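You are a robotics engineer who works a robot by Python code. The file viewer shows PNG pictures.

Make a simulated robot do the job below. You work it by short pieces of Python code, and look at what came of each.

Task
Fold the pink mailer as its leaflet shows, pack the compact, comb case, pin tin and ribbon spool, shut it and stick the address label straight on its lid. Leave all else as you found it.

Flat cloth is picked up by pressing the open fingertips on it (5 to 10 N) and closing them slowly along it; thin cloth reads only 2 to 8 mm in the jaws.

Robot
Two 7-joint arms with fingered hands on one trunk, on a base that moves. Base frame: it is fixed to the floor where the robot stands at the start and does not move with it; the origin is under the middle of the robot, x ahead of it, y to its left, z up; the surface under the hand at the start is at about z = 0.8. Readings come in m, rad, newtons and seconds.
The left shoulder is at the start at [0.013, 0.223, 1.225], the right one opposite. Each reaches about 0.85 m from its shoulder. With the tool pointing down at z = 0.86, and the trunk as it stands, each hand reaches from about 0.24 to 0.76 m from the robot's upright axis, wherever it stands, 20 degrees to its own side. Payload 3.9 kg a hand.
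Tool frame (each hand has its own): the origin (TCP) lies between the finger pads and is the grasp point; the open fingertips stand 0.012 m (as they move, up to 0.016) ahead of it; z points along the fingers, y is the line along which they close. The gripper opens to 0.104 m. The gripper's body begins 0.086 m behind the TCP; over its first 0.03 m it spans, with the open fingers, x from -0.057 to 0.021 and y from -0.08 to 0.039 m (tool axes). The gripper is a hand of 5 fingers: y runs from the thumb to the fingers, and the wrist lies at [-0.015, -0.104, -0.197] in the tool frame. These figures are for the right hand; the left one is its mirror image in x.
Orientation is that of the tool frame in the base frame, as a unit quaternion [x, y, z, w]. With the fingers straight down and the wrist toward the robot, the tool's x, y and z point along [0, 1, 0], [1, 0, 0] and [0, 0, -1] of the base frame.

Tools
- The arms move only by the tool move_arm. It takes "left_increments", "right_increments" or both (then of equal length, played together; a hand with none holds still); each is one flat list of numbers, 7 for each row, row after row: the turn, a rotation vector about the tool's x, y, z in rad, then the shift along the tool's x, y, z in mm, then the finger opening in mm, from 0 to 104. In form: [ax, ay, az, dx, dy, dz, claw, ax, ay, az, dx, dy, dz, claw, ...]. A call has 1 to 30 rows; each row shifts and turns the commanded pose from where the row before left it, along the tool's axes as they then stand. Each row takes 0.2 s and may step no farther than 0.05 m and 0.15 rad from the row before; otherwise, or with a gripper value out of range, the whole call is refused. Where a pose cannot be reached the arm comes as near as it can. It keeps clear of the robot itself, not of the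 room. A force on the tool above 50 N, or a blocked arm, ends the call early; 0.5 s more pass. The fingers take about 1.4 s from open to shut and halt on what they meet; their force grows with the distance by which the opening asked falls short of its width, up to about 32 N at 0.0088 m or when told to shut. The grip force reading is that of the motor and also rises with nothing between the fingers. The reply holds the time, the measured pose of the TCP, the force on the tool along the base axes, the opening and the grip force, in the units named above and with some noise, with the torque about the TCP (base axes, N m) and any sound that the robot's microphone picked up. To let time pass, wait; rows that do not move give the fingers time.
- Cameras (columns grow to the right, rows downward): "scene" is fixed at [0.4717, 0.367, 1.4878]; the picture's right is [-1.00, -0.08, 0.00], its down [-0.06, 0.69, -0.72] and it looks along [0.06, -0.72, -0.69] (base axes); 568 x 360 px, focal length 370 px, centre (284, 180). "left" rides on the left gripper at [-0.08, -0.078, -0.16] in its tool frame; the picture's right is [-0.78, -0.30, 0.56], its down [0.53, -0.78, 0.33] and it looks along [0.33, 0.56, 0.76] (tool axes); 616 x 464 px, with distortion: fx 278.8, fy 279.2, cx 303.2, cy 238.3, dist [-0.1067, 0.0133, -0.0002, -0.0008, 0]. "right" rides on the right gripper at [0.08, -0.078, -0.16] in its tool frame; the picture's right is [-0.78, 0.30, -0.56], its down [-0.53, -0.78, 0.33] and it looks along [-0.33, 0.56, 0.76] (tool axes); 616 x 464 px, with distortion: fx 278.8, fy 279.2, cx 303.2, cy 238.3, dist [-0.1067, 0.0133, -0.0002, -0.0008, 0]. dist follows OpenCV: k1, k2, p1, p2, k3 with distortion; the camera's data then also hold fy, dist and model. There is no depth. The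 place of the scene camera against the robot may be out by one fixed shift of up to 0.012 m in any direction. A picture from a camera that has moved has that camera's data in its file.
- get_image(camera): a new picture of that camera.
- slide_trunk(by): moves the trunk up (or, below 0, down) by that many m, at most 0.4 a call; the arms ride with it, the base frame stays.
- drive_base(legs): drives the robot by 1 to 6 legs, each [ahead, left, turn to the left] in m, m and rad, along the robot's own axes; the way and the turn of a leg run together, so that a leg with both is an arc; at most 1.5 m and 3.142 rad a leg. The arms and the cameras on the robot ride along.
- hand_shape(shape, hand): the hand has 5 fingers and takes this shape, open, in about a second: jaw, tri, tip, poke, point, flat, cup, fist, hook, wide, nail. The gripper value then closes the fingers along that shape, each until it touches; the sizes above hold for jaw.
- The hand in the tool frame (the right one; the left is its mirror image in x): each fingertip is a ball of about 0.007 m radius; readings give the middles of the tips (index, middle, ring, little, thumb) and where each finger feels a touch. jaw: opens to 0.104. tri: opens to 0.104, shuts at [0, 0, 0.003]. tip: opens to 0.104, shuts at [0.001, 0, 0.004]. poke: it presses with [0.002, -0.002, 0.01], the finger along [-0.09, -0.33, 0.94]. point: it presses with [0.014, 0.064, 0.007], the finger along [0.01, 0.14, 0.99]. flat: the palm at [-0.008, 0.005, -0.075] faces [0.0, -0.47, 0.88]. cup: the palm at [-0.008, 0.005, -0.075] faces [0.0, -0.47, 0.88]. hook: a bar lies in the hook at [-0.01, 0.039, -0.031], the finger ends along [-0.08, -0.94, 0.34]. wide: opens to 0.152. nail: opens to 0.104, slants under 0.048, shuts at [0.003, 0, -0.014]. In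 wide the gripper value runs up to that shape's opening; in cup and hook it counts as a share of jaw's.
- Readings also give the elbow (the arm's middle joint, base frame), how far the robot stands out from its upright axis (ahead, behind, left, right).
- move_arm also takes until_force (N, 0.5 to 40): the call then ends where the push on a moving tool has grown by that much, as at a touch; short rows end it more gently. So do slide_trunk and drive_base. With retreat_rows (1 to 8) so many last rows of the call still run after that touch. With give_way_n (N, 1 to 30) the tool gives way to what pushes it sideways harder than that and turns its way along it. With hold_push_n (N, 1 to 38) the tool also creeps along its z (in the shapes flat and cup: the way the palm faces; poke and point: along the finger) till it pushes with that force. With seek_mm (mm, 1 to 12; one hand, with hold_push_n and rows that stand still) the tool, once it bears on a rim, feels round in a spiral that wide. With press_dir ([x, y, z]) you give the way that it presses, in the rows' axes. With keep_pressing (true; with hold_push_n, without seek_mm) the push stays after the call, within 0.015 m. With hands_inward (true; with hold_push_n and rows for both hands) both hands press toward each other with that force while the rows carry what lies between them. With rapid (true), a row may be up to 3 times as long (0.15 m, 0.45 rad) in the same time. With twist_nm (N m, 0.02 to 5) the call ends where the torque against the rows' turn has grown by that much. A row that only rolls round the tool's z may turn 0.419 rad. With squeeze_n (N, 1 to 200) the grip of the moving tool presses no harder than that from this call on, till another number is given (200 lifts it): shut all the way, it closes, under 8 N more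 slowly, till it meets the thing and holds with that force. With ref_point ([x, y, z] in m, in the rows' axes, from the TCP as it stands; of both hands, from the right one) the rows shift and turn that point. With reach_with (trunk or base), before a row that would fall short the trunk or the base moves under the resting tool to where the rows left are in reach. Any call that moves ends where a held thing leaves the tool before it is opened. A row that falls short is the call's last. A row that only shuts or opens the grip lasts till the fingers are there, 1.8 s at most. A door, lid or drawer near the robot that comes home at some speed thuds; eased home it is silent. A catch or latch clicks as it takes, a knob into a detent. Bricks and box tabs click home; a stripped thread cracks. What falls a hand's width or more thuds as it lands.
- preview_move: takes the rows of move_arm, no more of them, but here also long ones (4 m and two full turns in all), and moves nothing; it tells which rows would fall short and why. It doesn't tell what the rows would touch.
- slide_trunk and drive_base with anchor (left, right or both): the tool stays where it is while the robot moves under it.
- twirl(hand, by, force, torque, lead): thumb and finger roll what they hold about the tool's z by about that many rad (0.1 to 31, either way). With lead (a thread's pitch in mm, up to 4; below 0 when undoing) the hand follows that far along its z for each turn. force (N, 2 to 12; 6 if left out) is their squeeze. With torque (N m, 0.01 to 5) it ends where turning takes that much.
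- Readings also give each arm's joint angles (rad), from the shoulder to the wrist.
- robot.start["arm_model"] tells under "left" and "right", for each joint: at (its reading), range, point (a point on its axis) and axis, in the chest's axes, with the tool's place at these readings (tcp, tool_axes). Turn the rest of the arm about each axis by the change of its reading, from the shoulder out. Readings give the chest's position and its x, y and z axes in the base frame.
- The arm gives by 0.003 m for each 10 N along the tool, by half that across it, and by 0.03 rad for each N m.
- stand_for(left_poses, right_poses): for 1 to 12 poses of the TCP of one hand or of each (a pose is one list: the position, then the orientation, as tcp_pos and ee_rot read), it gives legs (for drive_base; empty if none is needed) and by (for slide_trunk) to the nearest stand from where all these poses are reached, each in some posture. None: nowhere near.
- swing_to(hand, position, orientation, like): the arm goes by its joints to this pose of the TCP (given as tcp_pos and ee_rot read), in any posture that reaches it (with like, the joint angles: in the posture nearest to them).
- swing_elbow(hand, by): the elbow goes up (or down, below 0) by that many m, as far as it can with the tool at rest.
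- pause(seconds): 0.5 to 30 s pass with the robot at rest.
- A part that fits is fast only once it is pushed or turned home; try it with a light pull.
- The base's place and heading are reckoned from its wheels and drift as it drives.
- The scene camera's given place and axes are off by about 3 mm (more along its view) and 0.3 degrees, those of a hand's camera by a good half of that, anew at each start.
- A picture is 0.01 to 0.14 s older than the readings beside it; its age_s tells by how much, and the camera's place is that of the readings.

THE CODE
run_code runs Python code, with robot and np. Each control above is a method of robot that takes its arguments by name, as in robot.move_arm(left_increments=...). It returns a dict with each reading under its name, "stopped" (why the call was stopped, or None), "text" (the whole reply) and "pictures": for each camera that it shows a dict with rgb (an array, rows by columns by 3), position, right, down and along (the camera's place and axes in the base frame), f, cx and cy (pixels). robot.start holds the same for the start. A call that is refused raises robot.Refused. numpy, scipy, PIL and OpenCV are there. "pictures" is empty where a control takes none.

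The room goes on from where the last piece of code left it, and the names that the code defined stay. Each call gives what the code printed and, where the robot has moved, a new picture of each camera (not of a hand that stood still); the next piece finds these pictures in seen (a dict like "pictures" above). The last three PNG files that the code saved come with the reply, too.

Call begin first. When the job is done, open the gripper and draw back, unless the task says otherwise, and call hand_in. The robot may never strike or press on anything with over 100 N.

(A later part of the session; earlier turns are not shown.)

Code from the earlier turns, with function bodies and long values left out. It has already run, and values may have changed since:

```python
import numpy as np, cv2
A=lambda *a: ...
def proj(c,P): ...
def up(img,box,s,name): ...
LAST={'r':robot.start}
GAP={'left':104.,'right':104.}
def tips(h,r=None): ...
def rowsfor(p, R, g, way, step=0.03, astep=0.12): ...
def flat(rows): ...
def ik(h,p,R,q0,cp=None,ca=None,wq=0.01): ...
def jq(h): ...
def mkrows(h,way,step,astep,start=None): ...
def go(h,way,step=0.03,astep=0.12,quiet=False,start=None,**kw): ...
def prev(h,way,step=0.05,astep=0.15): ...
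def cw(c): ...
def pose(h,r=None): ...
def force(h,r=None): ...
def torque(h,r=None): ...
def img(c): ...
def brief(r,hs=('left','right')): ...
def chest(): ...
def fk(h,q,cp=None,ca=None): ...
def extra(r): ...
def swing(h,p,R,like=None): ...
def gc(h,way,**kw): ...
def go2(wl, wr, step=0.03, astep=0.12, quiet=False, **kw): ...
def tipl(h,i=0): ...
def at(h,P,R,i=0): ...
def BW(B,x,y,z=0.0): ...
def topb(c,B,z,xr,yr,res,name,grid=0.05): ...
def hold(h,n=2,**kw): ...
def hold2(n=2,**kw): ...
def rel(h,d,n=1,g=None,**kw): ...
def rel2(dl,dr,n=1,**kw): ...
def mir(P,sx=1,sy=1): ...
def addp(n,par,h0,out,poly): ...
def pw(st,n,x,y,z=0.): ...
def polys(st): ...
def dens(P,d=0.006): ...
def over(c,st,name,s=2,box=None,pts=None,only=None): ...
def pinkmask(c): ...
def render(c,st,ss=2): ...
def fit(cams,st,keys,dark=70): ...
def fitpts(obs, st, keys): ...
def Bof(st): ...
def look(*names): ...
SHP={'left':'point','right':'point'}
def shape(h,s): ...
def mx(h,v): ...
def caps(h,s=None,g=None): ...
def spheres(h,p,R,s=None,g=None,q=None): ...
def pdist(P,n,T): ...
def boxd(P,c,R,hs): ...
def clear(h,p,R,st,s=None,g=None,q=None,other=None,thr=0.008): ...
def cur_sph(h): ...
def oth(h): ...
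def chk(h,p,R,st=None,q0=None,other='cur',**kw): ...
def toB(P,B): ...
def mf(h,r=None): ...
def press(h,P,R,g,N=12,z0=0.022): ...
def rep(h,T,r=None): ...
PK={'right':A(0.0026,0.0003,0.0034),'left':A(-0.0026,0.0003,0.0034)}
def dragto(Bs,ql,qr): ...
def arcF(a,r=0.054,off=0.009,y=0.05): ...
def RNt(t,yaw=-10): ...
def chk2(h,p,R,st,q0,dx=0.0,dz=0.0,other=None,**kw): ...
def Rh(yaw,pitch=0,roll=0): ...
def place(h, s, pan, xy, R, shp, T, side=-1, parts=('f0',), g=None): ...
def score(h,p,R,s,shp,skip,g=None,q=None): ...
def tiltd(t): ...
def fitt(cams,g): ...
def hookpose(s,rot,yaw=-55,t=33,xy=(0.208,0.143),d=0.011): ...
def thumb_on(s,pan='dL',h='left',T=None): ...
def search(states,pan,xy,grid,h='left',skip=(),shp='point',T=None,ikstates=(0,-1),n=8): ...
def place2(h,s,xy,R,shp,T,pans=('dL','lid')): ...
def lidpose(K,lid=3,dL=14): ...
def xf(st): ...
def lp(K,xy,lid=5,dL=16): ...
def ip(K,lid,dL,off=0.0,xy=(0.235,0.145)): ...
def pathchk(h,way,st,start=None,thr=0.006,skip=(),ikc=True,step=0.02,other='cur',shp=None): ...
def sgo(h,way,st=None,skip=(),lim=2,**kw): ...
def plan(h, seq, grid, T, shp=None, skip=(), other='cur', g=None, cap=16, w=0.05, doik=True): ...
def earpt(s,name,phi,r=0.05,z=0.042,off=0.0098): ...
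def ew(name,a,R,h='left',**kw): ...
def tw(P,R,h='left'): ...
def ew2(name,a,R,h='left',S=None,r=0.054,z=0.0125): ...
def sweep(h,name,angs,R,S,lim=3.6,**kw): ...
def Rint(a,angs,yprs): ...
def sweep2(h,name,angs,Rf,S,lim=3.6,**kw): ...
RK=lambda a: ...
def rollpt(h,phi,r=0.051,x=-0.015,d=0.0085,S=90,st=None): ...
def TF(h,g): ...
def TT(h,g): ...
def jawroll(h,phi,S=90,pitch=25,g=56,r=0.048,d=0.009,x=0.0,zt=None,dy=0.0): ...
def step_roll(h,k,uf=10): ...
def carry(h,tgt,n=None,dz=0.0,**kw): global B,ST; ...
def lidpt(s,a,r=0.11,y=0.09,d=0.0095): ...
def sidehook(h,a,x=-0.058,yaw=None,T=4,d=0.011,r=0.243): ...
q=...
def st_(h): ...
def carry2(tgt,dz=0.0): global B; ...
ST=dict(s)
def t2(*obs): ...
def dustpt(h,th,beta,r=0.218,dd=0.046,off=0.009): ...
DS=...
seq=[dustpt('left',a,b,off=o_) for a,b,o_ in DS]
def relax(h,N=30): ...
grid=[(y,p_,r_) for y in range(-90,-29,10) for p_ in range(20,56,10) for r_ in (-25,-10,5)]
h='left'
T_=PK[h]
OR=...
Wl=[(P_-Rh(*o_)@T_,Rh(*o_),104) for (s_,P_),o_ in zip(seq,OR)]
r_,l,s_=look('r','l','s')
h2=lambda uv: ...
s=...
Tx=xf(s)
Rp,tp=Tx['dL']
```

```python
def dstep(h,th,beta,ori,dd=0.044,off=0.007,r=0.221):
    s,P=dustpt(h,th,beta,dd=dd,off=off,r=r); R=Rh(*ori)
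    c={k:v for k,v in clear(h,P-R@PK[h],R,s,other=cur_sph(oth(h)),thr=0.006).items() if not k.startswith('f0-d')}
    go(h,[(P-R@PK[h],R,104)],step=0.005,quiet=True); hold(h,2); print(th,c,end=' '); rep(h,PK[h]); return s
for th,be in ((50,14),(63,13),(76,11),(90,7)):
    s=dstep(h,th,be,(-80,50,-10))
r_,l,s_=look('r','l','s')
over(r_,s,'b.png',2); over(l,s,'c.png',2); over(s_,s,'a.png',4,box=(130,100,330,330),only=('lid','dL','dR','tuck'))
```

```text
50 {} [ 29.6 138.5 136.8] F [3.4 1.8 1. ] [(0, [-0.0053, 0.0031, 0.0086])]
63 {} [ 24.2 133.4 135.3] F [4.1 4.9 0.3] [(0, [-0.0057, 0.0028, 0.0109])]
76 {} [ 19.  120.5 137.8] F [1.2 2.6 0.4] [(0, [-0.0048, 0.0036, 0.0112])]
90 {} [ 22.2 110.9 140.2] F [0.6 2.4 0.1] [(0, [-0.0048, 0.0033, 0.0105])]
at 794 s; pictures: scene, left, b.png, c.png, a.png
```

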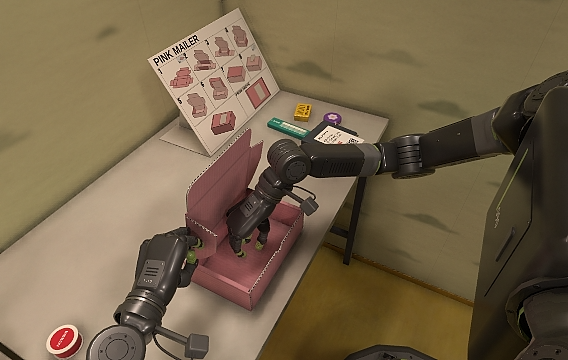

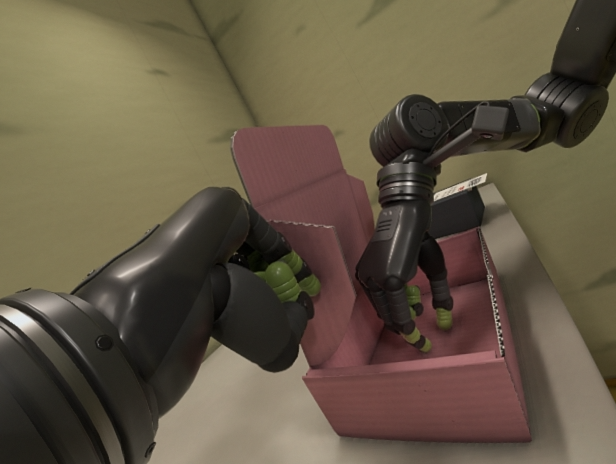

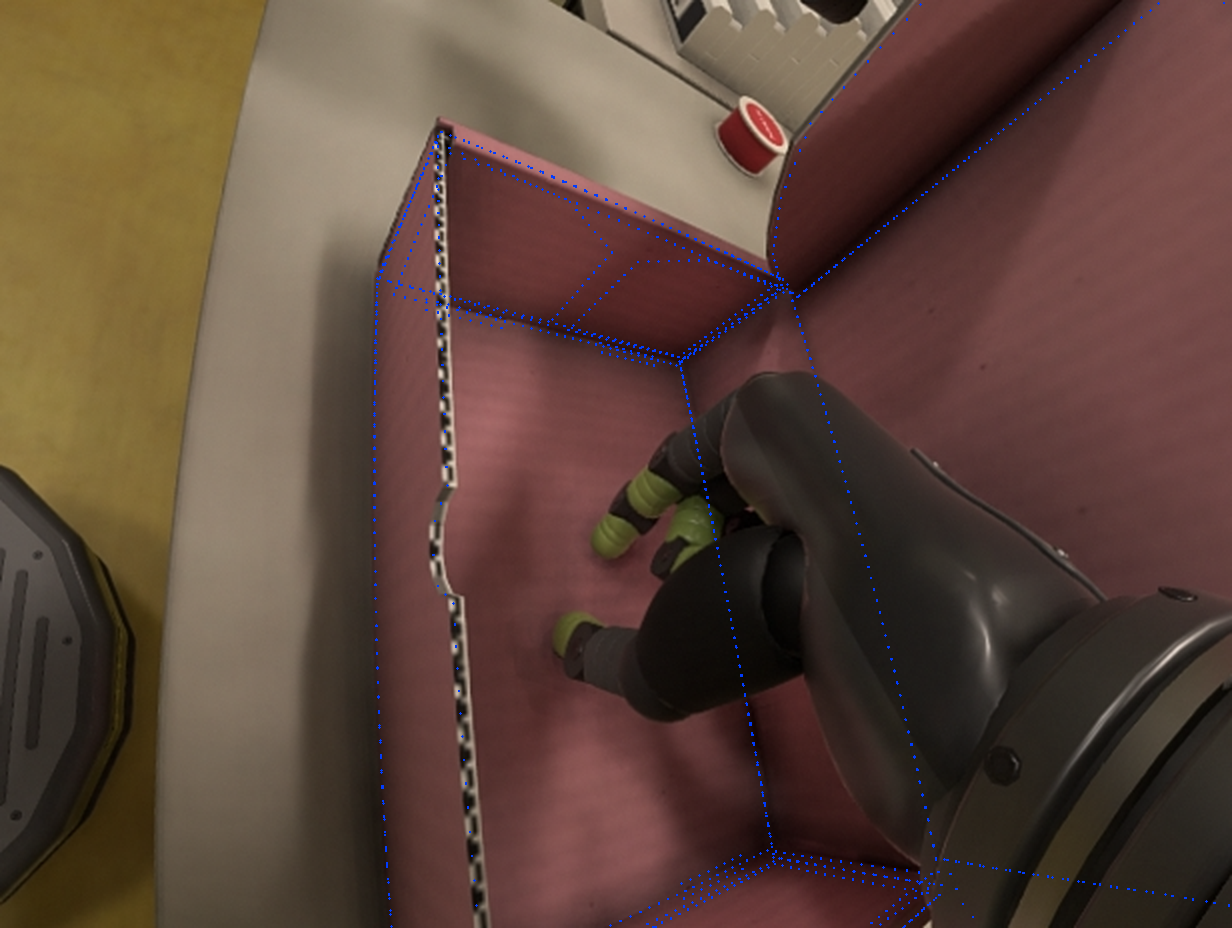

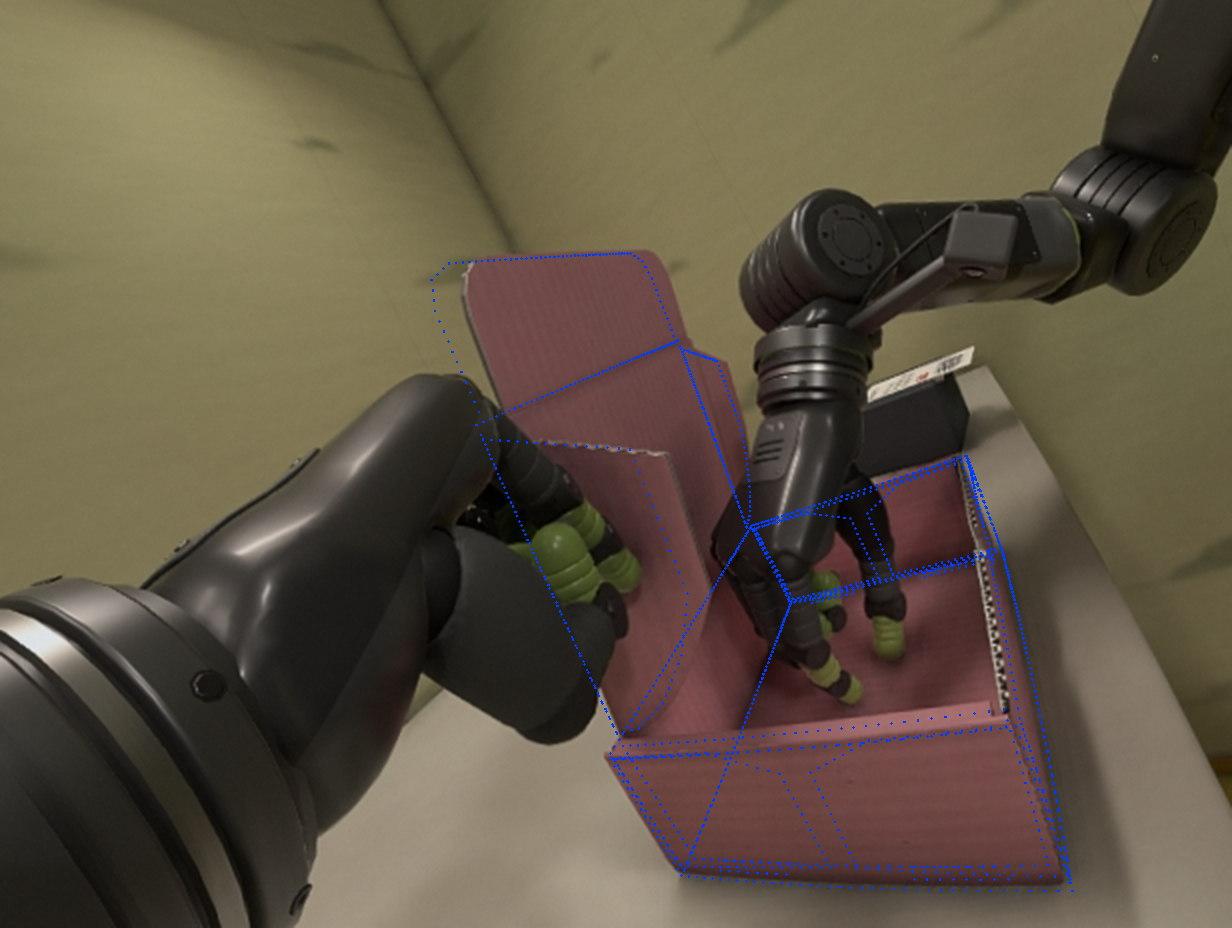

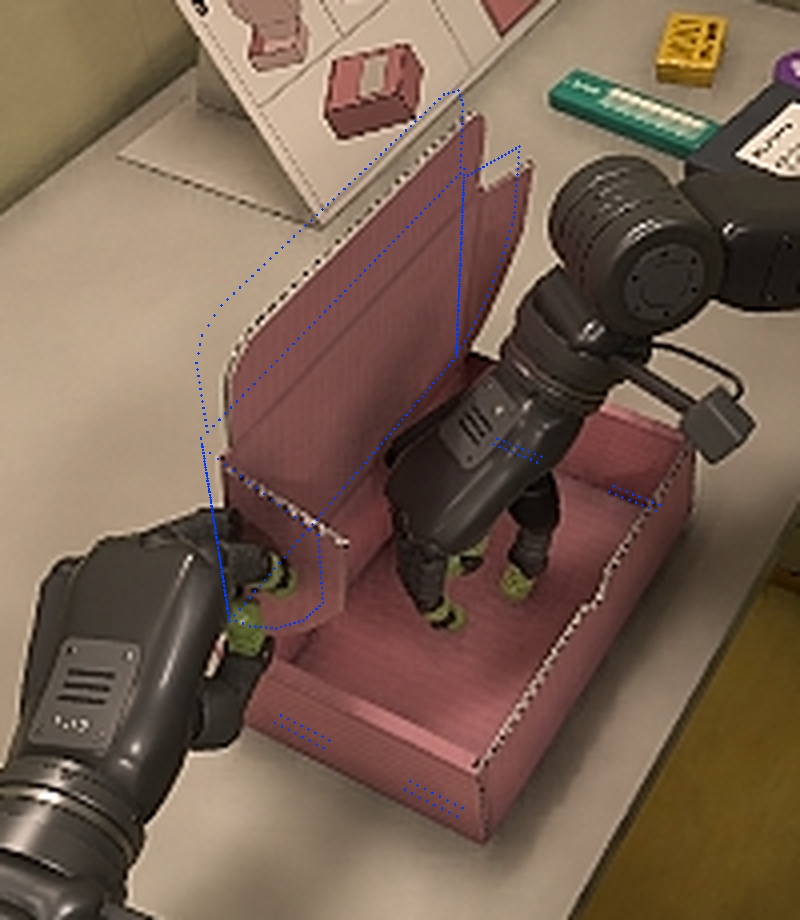

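```python
for th,be,yw in ((102,10,-78),(112,7,-74),(121,4,-70)):
    s=dstep(h,th,be,(yw,50,-10),off=0.008,dd=0.042)
r_,l,s_=look('r','l','s'); over(l,s,'a.png',2)
s1=fit([r_,l,s_],s,['lid','dL']); print(s1['lid'],s1['dL'])
p,R=pose(h)
go(h,[(p+A(-0.008,0.02,0),R,104),(p+A(-0.015,0.06,0.0),R,104),(p+A(-0.03,0.085,0.01),R,104)],step=0.008,quiet=True)
r_,l,s_=look('r','l','s')
s=fit([r_,l,s_],dict(s,dL=90,lid=0,K=87),['lid','dL']); print(s['lid'],s['dL'])
over(r_,s,'b.png',2); over(l,s,'c.png',2)
```

```text
102 {} [ 19.5 103.2 137.9] F [0.1 1.8 0.3] [(0, [-0.0058, 0.0033, 0.011])]
112 {} [ 24.5  98.3 141.4] F [-0.2  1.7  0.5] [(0, [-0.0061, -0.0031, 0.009]), (1, [0.0112, 0.0383, -0.024])]
121 {} [ 30.7  89.4 143.5] F [-0.8  3.1 -0.4] [(0, [-0.0049, 0.0032, 0.011]), (1, [0.013, 0.039, -0.0245])]
2.6641 120.7267
7.3259 83.3712
at 804 s; pictures: scene, left, a.png, b.png, c.png
```

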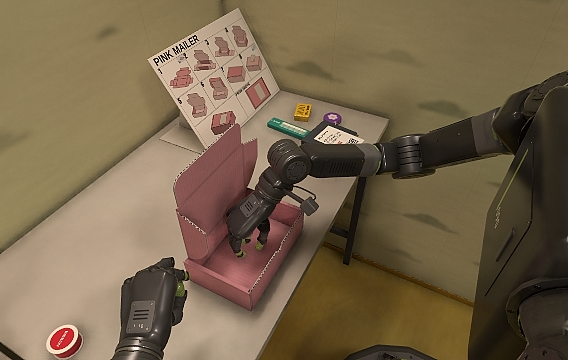

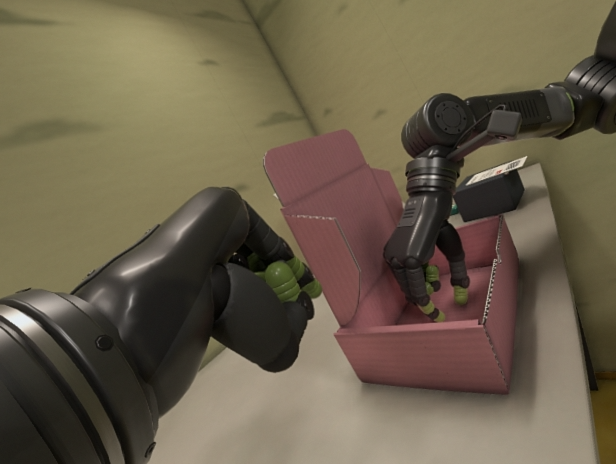

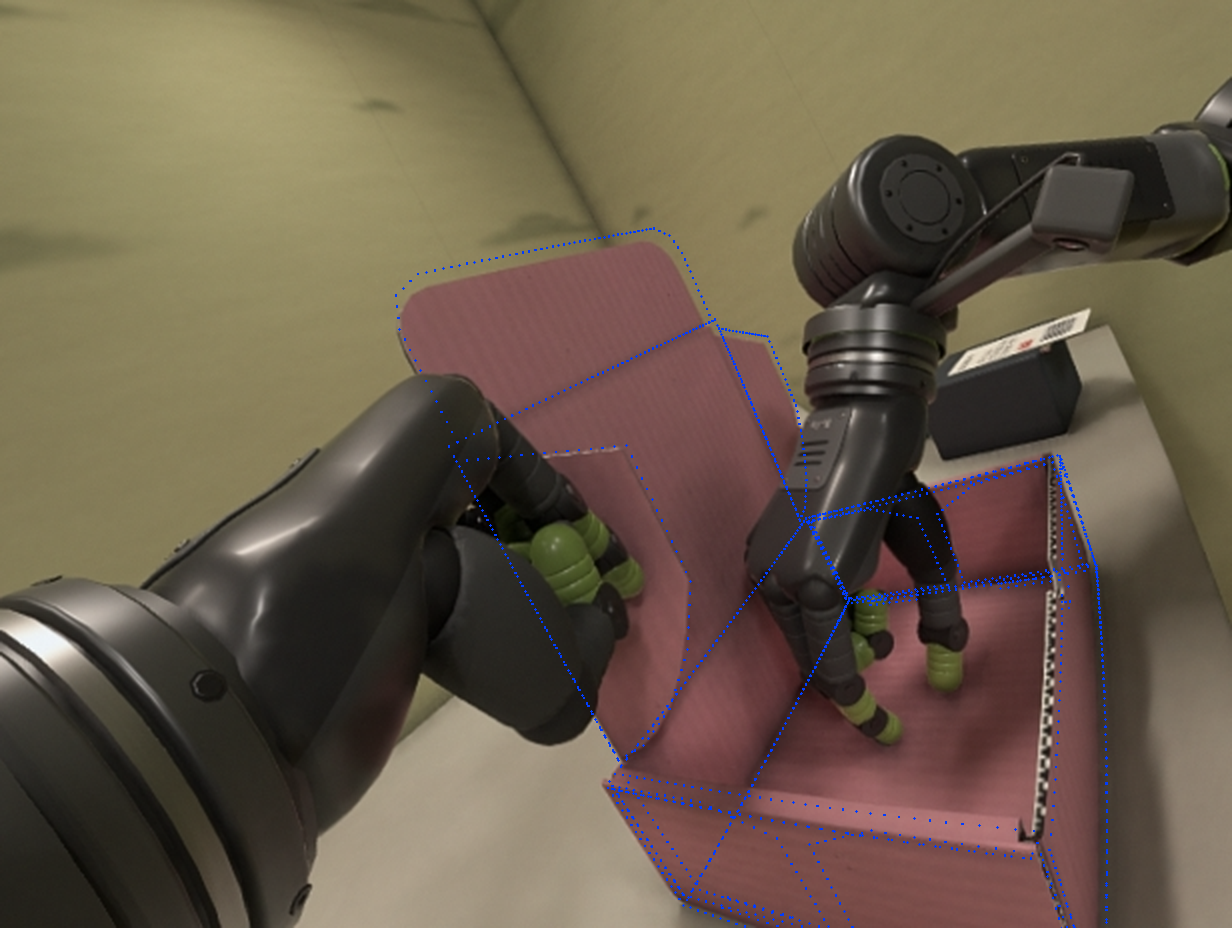

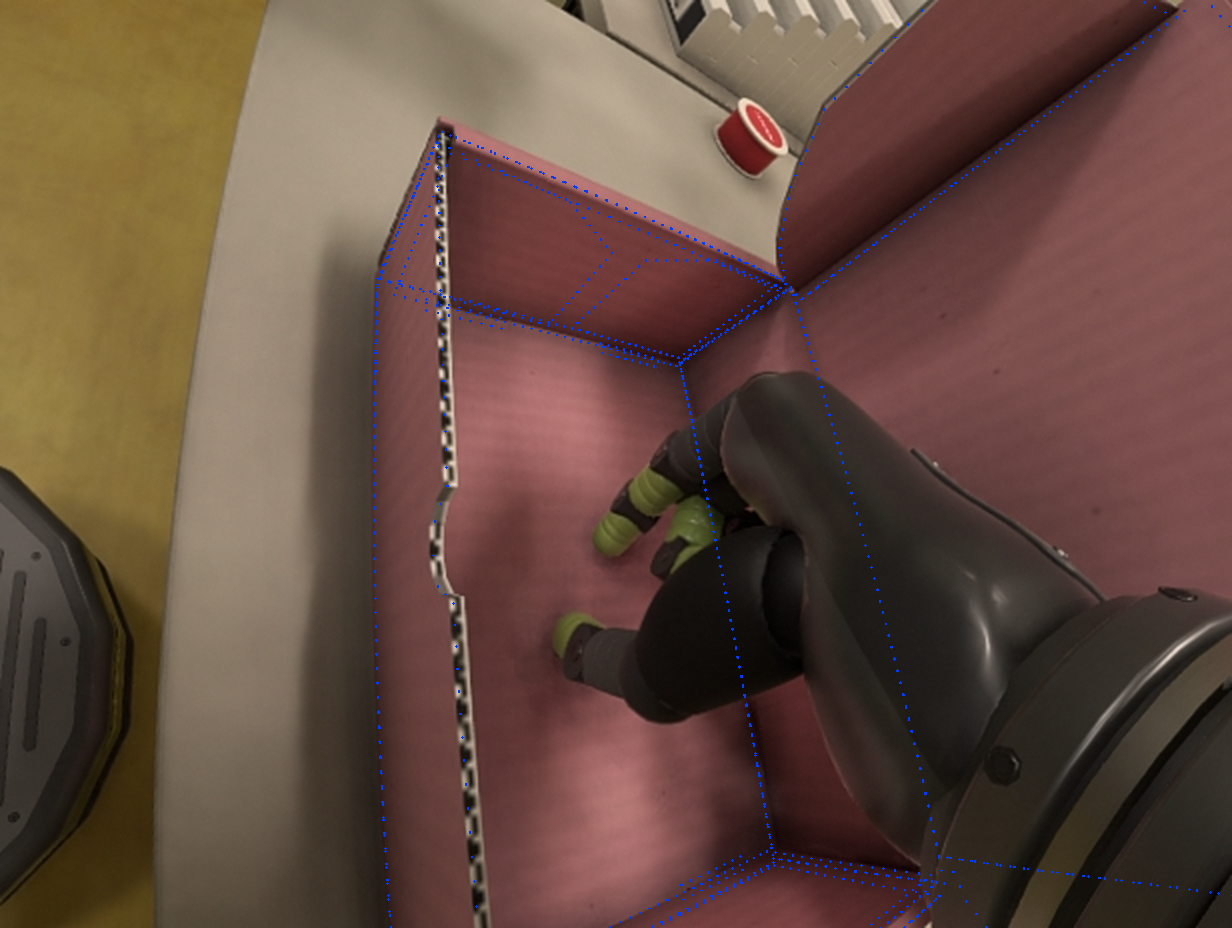

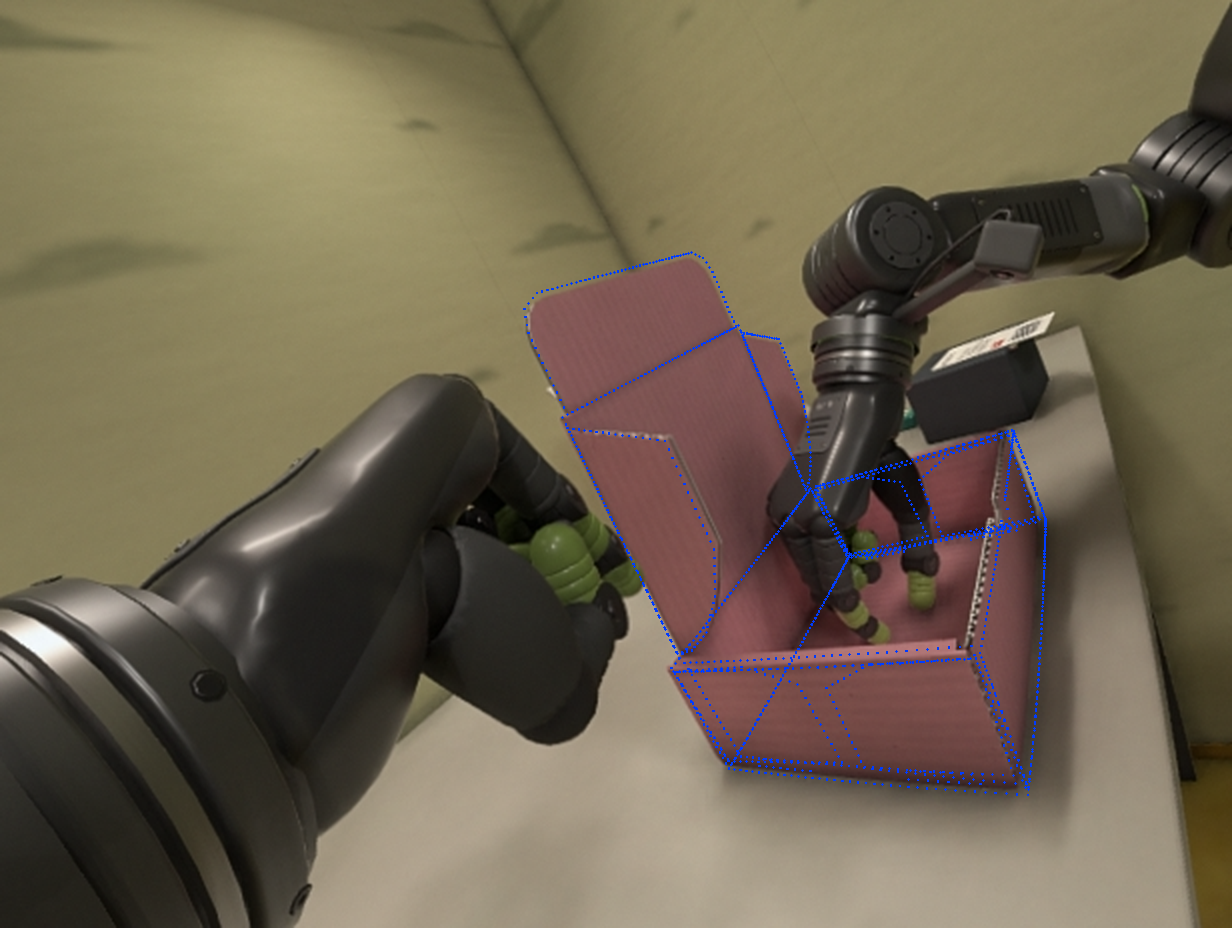

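```python
up(s_,(165,195,225,270),12,'a.png'); up(l,(265,190,385,345),6,'b.png')
for th in (80,90,100):
    t=dict(s,dL=th); Pp=[pw(t,'dL',0.284,0.105),pw(t,'dL',0.264,0.164),pw(t,'dL',0.210,0.164)]
    print(th,((proj(s_,Pp)+0.5-A(165,195))*12).round(0).tolist(),((proj(l,Pp)+0.5-A(265,190))*6).round(0).tolist())
```

```text
80 [[137.0, 177.0], [438.0, 479.0], [472.0, 692.0]] [[113.0, 145.0], [390.0, 192.0], [539.0, 521.0]]
90 [[137.0, 177.0], [487.0, 431.0], [518.0, 645.0]] [[113.0, 145.0], [431.0, 165.0], [575.0, 486.0]]
100 [[137.0, 177.0], [525.0, 379.0], [553.0, 593.0]] [[113.0, 145.0], [461.0, 141.0], [599.0, 454.0]]
at 804 s; pictures: a.png, b.png
```

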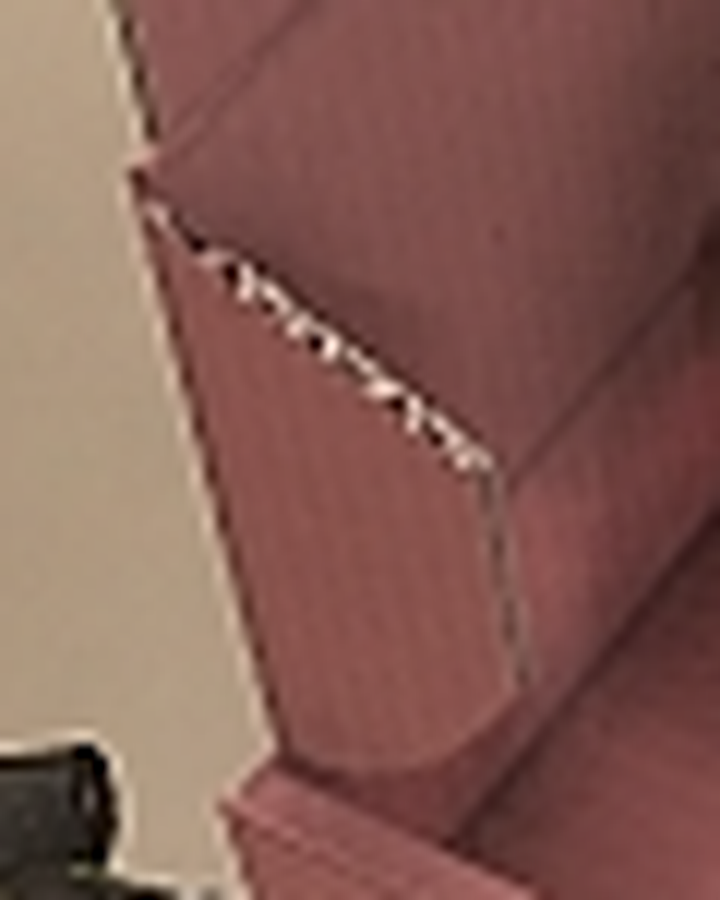

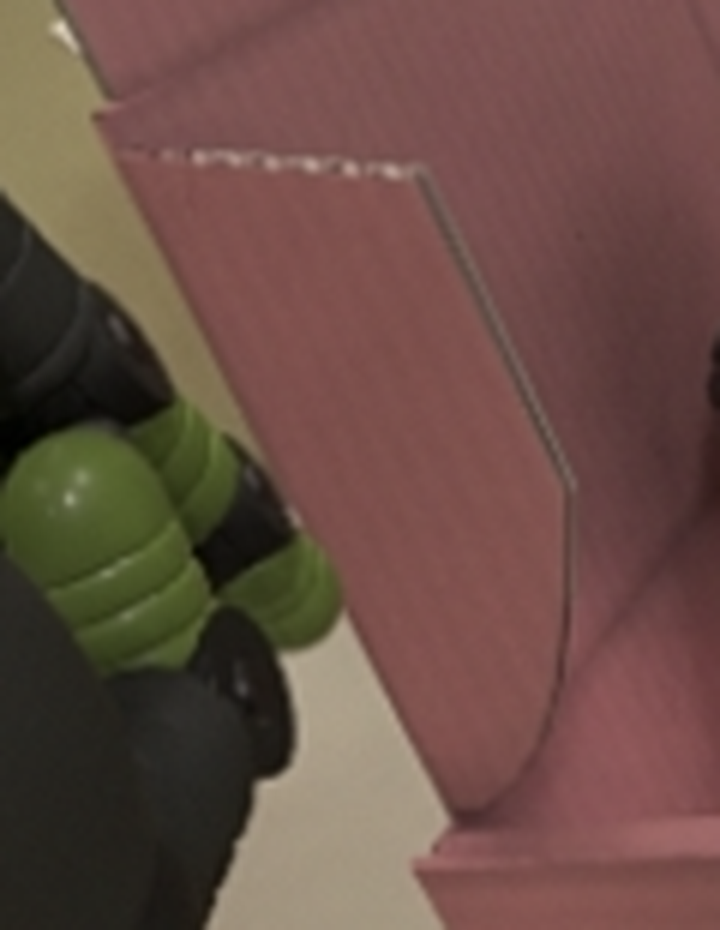

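```python
s0,P=dustpt(h,88,4,dd=0.042,off=0.02,r=0.221); R=Rh(-75,50,-10)
go(h,[(P-R@PK[h],R,104)],step=0.015,quiet=True)
for th,be,yw in ((95,5,-74),(108,5,-70),(118,3,-66),(126,1,-62)):
    s=dstep(h,th,be,(yw,50,-10),off=0.008,dd=0.042)
l=img('left'); over(l,s,'a.png',2)
p,R=pose(h)
go(h,[(p+A(-0.010,0.02,0),R,104),(p+A(-0.02,0.06,0.0),R,104),(p+A(-0.035,0.09,0.01),Rh(-70,50,-10),104)],step=0.008,quiet=True)
r_,l,s_=look('r','l','s')
s=fit([r_,l,s_],dict(s,dL=92,lid=5,K=87),['lid']); print(s['lid'],s['dL'])
up(s_,(165,195,225,270),12,'b.png'); up(l,(265,190,385,345),6,'c.png')
for th in (80,90,100):
    t=dict(s,dL=th); Pp=[pw(t,'dL',0.284,0.105),pw(t,'dL',0.264,0.164),pw(t,'dL',0.210,0.164)]
    print(th,((proj(s_,Pp)+0.5-A(165,195))*12).round(0).tolist(),((proj(l,Pp)+0.5-A(265,190))*6).round(0).tolist())
```

```text
95 {} [ 25.1 108.5 144.2] F [-0.1  0.6  0.1] [(0, [-0.0056, 0.0036, 0.0121])]
108 {} [ 25.4  99.2 142.6] F [-0.1  1.1 -0.4] [(0, [-0.0053, 0.0036, 0.0108])]
118 {} [ 31.5  93.8 143.9] F [-1.   1.2 -0.6] [(0, [-0.005, 0.0041, 0.0109])]
126 {} [ 35.4  86.  146.2] F [-1.   1.9  0.3] [(0, [-0.0047, 0.0039, 0.011])]
7.5488 92
80 [[140.0, 178.0], [441.0, 481.0], [474.0, 693.0]] [[129.0, 176.0], [405.0, 226.0], [554.0, 549.0]]
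90 [[140.0, 178.0], [490.0, 433.0], [519.0, 646.0]] [[129.0, 176.0], [446.0, 198.0], [589.0, 513.0]]
100 [[140.0, 178.0], [528.0, 381.0], [555.0, 595.0]] [[129.0, 176.0], [474.0, 173.0], [613.0, 481.0]]
at 815 s; pictures: scene, left, a.png, b.png, c.png
```

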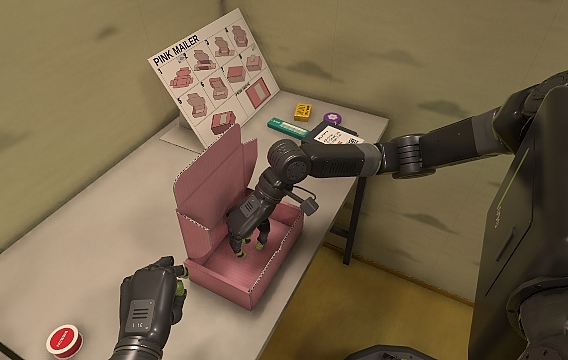

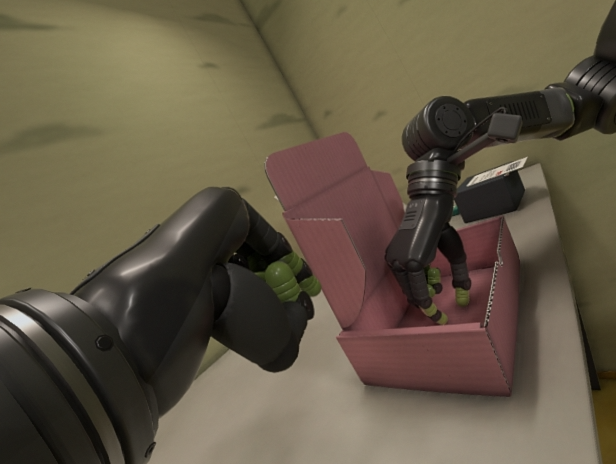

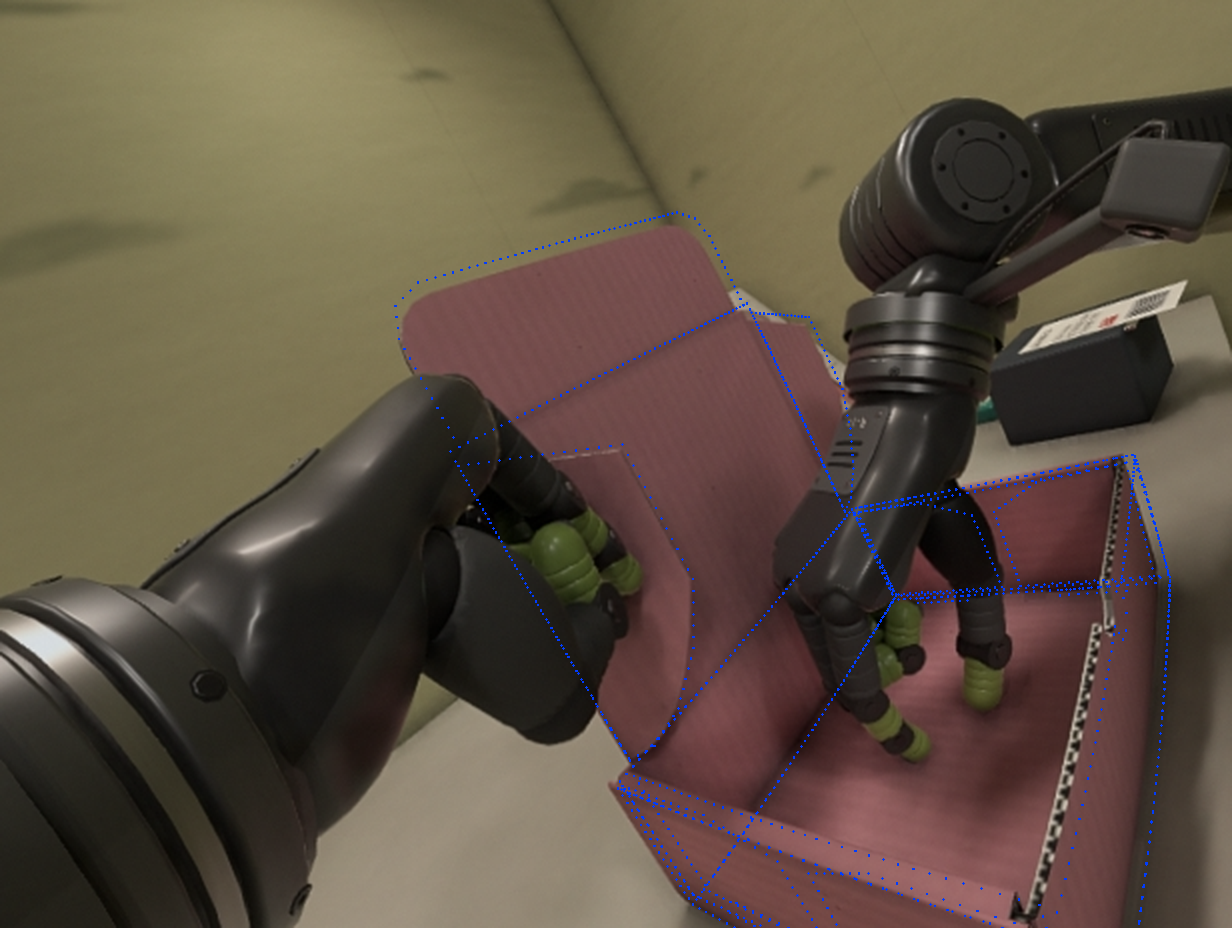

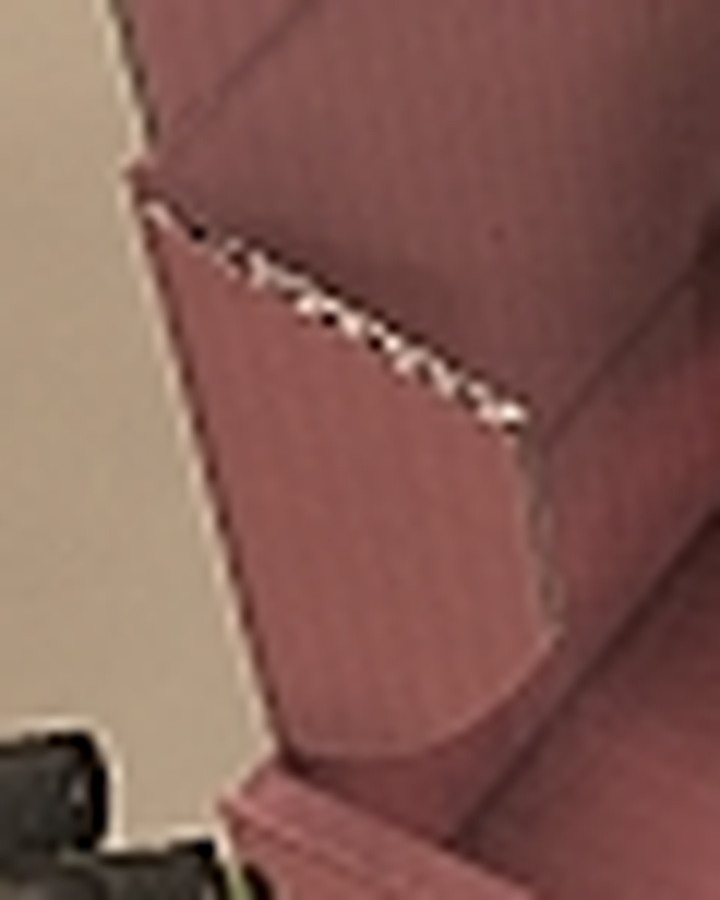

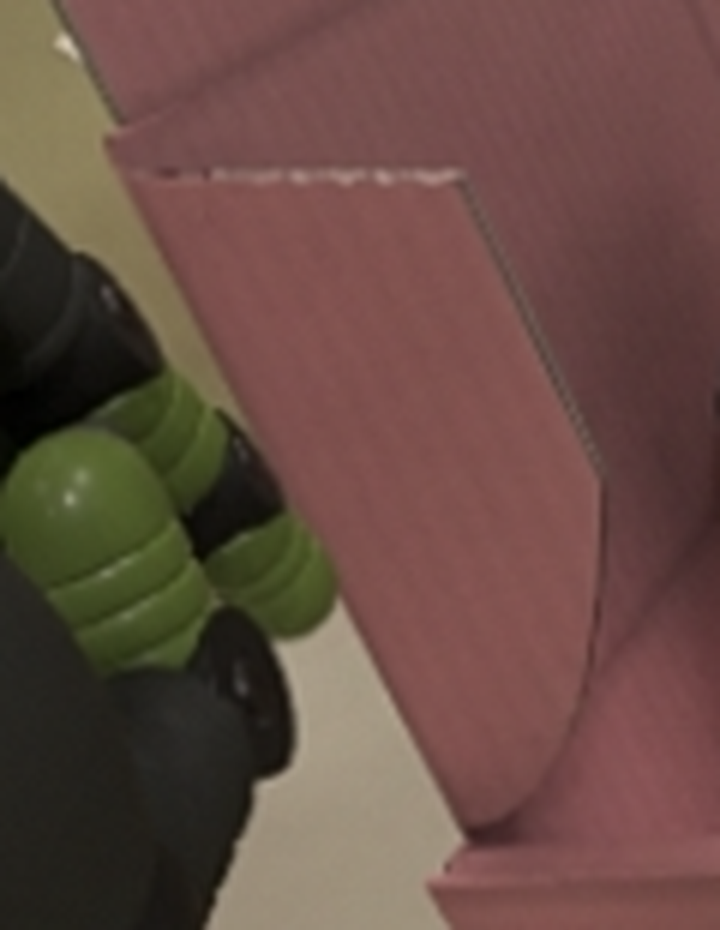

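```python
ST.update(dL=97,K=87,lid=7.5); 
p,R=pose('right')
go('right',[(p+A(0,0,0.012),R,24)],step=0.004,quiet=True)
sgo('right',[(p+A(-0.015,-0.01,0.10),R,24),(A(0.54,-0.08,0.96),Rh(65,25,10),24)],quiet=True)
shape('left','tip'); SHP['left']='tip'
r_,l,s_=look('r','l','s')
s=fit([r_,l,s_],ST,['x','y','yaw','lid']); print(s); ST=dict(s); B=Bof(ST)
for yw,x in ((-45,-0.012),(-30,-0.015),(-20,-0.015)):
    for be in (5,17):
        t=dict(ST,lid=be+3); chk('left',BW(B,x,0,0.013),Rh(yw,0),t,g=24,thr=0.02)
```

```text
path right ikerr 0 q [ 0.25  0.87 -0.06  2.    1.59 -1.09 -0.54] {}
left tip tips [[-0.0006, 0.0585, 0.003], [0.0089, -0.0046, -0.0474], [0.025, -0.008, -0.0552], [0.0365, -0.0084, -0.0618], [-0.0017, -0.0564, 0.0025]]
{'x': 0.5861, 'y': 0.1256, 'yaw': 0.0344, 'F': 89, 'K': 87, 'lid': 7.6843, 'dL': 97, 'eFL': 92, 'eKL': 92, 'eFR': 91, 'eKR': 91, 'SR': 90, 'TR': 90, 'IR': 90, 'SL': 90, 'TL': 90, 'IL': 90}
  p [0.574 0.126 0.815] ik 0.0mm 0.0deg [ 0.48  0.07 -0.57  1.71  0.41 -1.4  -0.13] el [0.28 0.37 0.89] {'f0-base': 2, 'thumb-base': 2, 'f0-table': 4, 'thumb-table': 4}
  p [0.574 0.126 0.815] ik 0.0mm 0.0deg [ 0.48  0.07 -0.57  1.71  0.41 -1.4  -0.13] el [0.28 0.37 0.89] {'f0-base': 2, 'thumb-base': 2, 'palm-lid': 16, 'curl-lid': 18, 'wrist-dL': 11, 'f0-table': 4, 'thumb-table': 4}
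  p [0.571 0.126 0.815] ik 0.0mm 0.0deg [ 0.4  -0.02 -0.55  1.76  0.15 -1.44  0.07] el [0.26 0.34 0.88] {'f0-base': 2, 'thumb-base': 2, 'thenar-F': 16, 'f0-table': 4, 'thumb-table': 4}
  p [0.571 0.126 0.815] ik 0.0mm 0.0deg [ 0.4  -0.02 -0.55  1.76  0.15 -1.44  0.07] el [0.26 0.34 0.88] {'f0-base': 2, 'thumb-base': 2, 'thenar-F': 16, 'f0-table': 4, 'thumb-table': 4}
  p [0.571 0.126 0.815] ik 0.0mm 0.0deg [ 0.37 -0.07 -0.55  1.77 -0.02 -1.46  0.21] el [0.25 0.33 0.88] {'f0-base': 2, 'thumb-base': 2, 'thenar-F': 14, 'thumb-F': 19, 'f0-table': 4, 'thumb-table': 4}
  p [0.571 0.126 0.815] ik 0.0mm 0.0deg [ 0.37 -0.07 -0.55  1.77 -0.02 -1.46  0.21] el [0.25 0.33 0.88] {'f0-base': 2, 'thumb-base': 2, 'thenar-F': 14, 'thumb-F': 19, 'f0-table': 4, 'thumb-table': 4}
at 820 s; pictures: scene, right, left
```

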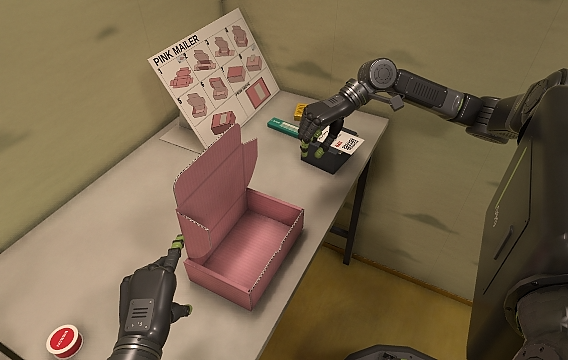

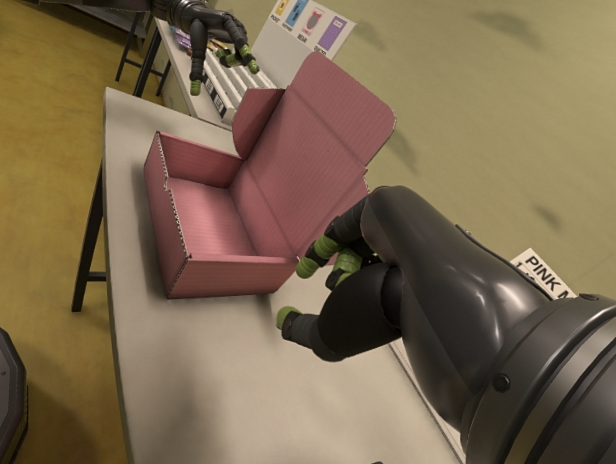

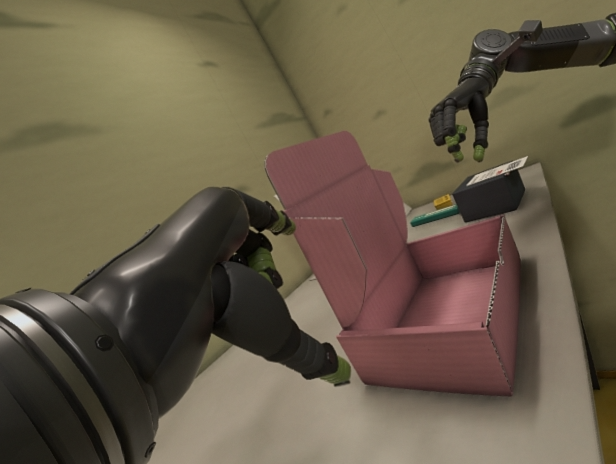

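```python
Rl=Rh(-42,0); P=BW(B,-0.012,0.0,0.013)
sgo('left',[(A(0.54,0.30,0.96),Rh(-60,25,-5),24),(BW(B,-0.05,0.04,0.13),Rl,24),(BW(B,-0.018,0.002,0.09),Rl,24),(P+A(0,0,0.022),Rl,24)],quiet=True)
press('left',P,Rl,24,30); relax('left')
h='right'; shape(h,'poke'); SHP[h]='poke'; GAP[h]=104.; T_=PK[h]
DS=[(0,4.5,0.02,(86,42,10)),(0,4.5,0.008,(86,42,10)),(12,8,0.008,(84,46,10)),(25,12,0.008,(82,48,10)),(38,15,0.007,(80,50,10)),(63,15,0.007,(80,50,10)),(90,12,0.007,(78,50,10)),(112,6,0.008,(68,50,10)),(124,2,0.008,(62,50,10))]
q=jq(h)
for th,be,of,ori in DS:
    s,P=dustpt(h,th,be,r=0.217,dd=0.047,off=of); R=Rh(*ori); q=chk(h,P-R@T_,R,s,q0=q,thr=0.012)
```

```text
path left ikerr 0 q [ 0.64  0.23 -0.8   1.76  0.53 -1.35  0.16] {'curl-dL': (0, 1)}
Traceback (most recent call last):
  File "code132", line 2, in <module>
    sgo('left',[(A(0.54,0.30,0.96),Rh(-60,25,-5),24),(BW(B,-0.05,0.04,0.13),Rl,24),(BW(B,-0.018,0.002,0.09),Rl,24),(P+A(0,0,0.022),Rl,24)],quiet=True)
    ~~~^^^^^^^^^^^^^^^^^^^^^^^^^^^^^^^^^^^^^^^^^^^^^^^^^^^^^^^^^^^^^^^^^^^^^^^^^^^^^^^^^^^^^^^^^^^^^^^^^^^^^^^^^^^^^^^^^^^^^^^^^^^^^^^^^^^^^^^^^^^^^^^
Exception: path not clear
at 820 s; pictures: none, as the robot has not moved
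```

```python
Rl=Rh(-42,0); P=BW(B,-0.012,0.0,0.013)
sgo('left',[(A(0.52,0.30,0.96),Rh(-60,25,-5),24),(BW(B,-0.085,0.10,0.125),Rh(-50,5),24),(BW(B,-0.045,0.005,0.11),Rl,24),(BW(B,-0.016,0.0,0.085),Rl,24),(P+A(0,0,0.022),Rl,24)],quiet=True)
press('left',P,Rl,24,30); relax('left')
h='right'; shape(h,'poke'); SHP[h]='poke'; GAP[h]=104.; T_=PK[h]
DS=[(0,4.5,0.02,(86,42,10)),(0,4.5,0.008,(86,42,10)),(12,8,0.008,(84,46,10)),(25,12,0.008,(82,48,10)),(38,15,0.007,(80,50,10)),(63,15,0.007,(80,50,10)),(90,12,0.007,(78,50,10)),(112,6,0.008,(68,50,10)),(124,2,0.008,(62,50,10))]
q=jq(h)
for th,be,of,ori in DS:
    s,P=dustpt(h,th,be,r=0.217,dd=0.047,off=of); R=Rh(*ori); q=chk(h,P-R@T_,R,s,q0=q,thr=0.012)
```

```text
path left ikerr 0 q [ 0.64  0.23 -0.79  1.76  0.52 -1.36  0.16] {}
t=828.8 stop=None
  l p=[0.5735 0.1247 0.8136] F=[-5.   4.9 29.3] T=[0.46 0.64 0.01] gap=24.9 gf=0.0 el=[0.32 0.43 0.93]
    [None, None, None, None, [-0.0023, -0.0231, 0.0108]]
  holder [-3.1  4.  30.3]
  holder [-2.5  3.8 29.9]
  holder [-1.8  2.6 30.1]
right poke tips [[0.002, 0.0048, 0.0042], [-0.0088, -0.0029, -0.0448], [-0.0249, -0.0077, -0.0492], [-0.0373, -0.0094, -0.0556], [0.0114, 0.0002, -0.0359]]
    > left_still pressing with: 30
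    > left_touch: [[-0.0036, 0.0206, 0.0119], -, -, -, [-0.0037, -0.0231, 0.0123]]
  p [ 0.678 -0.029  0.948] ik 0.0mm 0.0deg [ 0.83  0.42 -0.22  1.    1.81 -1.48 -1.24] el [ 0.36 -0.22  0.98] {'thumb-dR': 10}
  p [ 0.666 -0.029  0.947] ik 0.0mm 0.0deg [ 0.78  0.43 -0.21  1.07  1.81 -1.47 -1.21] el [ 0.35 -0.22  0.98] {'f0-dR': 0, 'thumb-dR': 8}
  p [ 0.652 -0.03   0.945] ik 0.0mm 0.0deg [ 0.68  0.44 -0.15  1.17  1.86 -1.43 -1.2 ] el [ 0.33 -0.22  0.96] {'f0-dR': 0, 'thumb-dR': 10}
  p [ 0.636 -0.029  0.942] ik 0.0mm 0.0deg [ 0.59  0.45 -0.11  1.27  1.87 -1.38 -1.17] el [ 0.31 -0.23  0.94] {'f0-dR': 0}
  p [ 0.622 -0.024  0.938] ik 0.0mm 0.0deg [ 0.5   0.44 -0.07  1.37  1.88 -1.33 -1.16] el [ 0.28 -0.23  0.93] {'f0-dR': -1}
  p [ 0.607 -0.01   0.934] ik 0.0mm 0.0deg [ 0.45  0.43 -0.07  1.45  1.87 -1.29 -1.14] el [ 0.27 -0.22  0.92] {'f0-dR': 0}
  p [0.602 0.01  0.935] ik 0.0mm 0.0deg [ 0.4   0.41 -0.09  1.53  1.82 -1.22 -1.09] el [ 0.26 -0.22  0.91] {'f0-dR': 0}
  p [0.609 0.027 0.941] ik 0.0mm 0.0deg [ 0.32  0.37 -0.08  1.7   1.66 -1.02 -0.95] el [ 0.24 -0.21  0.89] {'f0-dR': 1, 'curl-dR': 10}
  p [0.617 0.036 0.945] ik 0.0mm 0.0deg [ 0.29  0.34 -0.09  1.77  1.53 -0.91 -0.85] el [ 0.23 -0.2   0.89] {'f0-dR': 1, 'curl-dR': 9}
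at 836 s; pictures: scene, right, left
```

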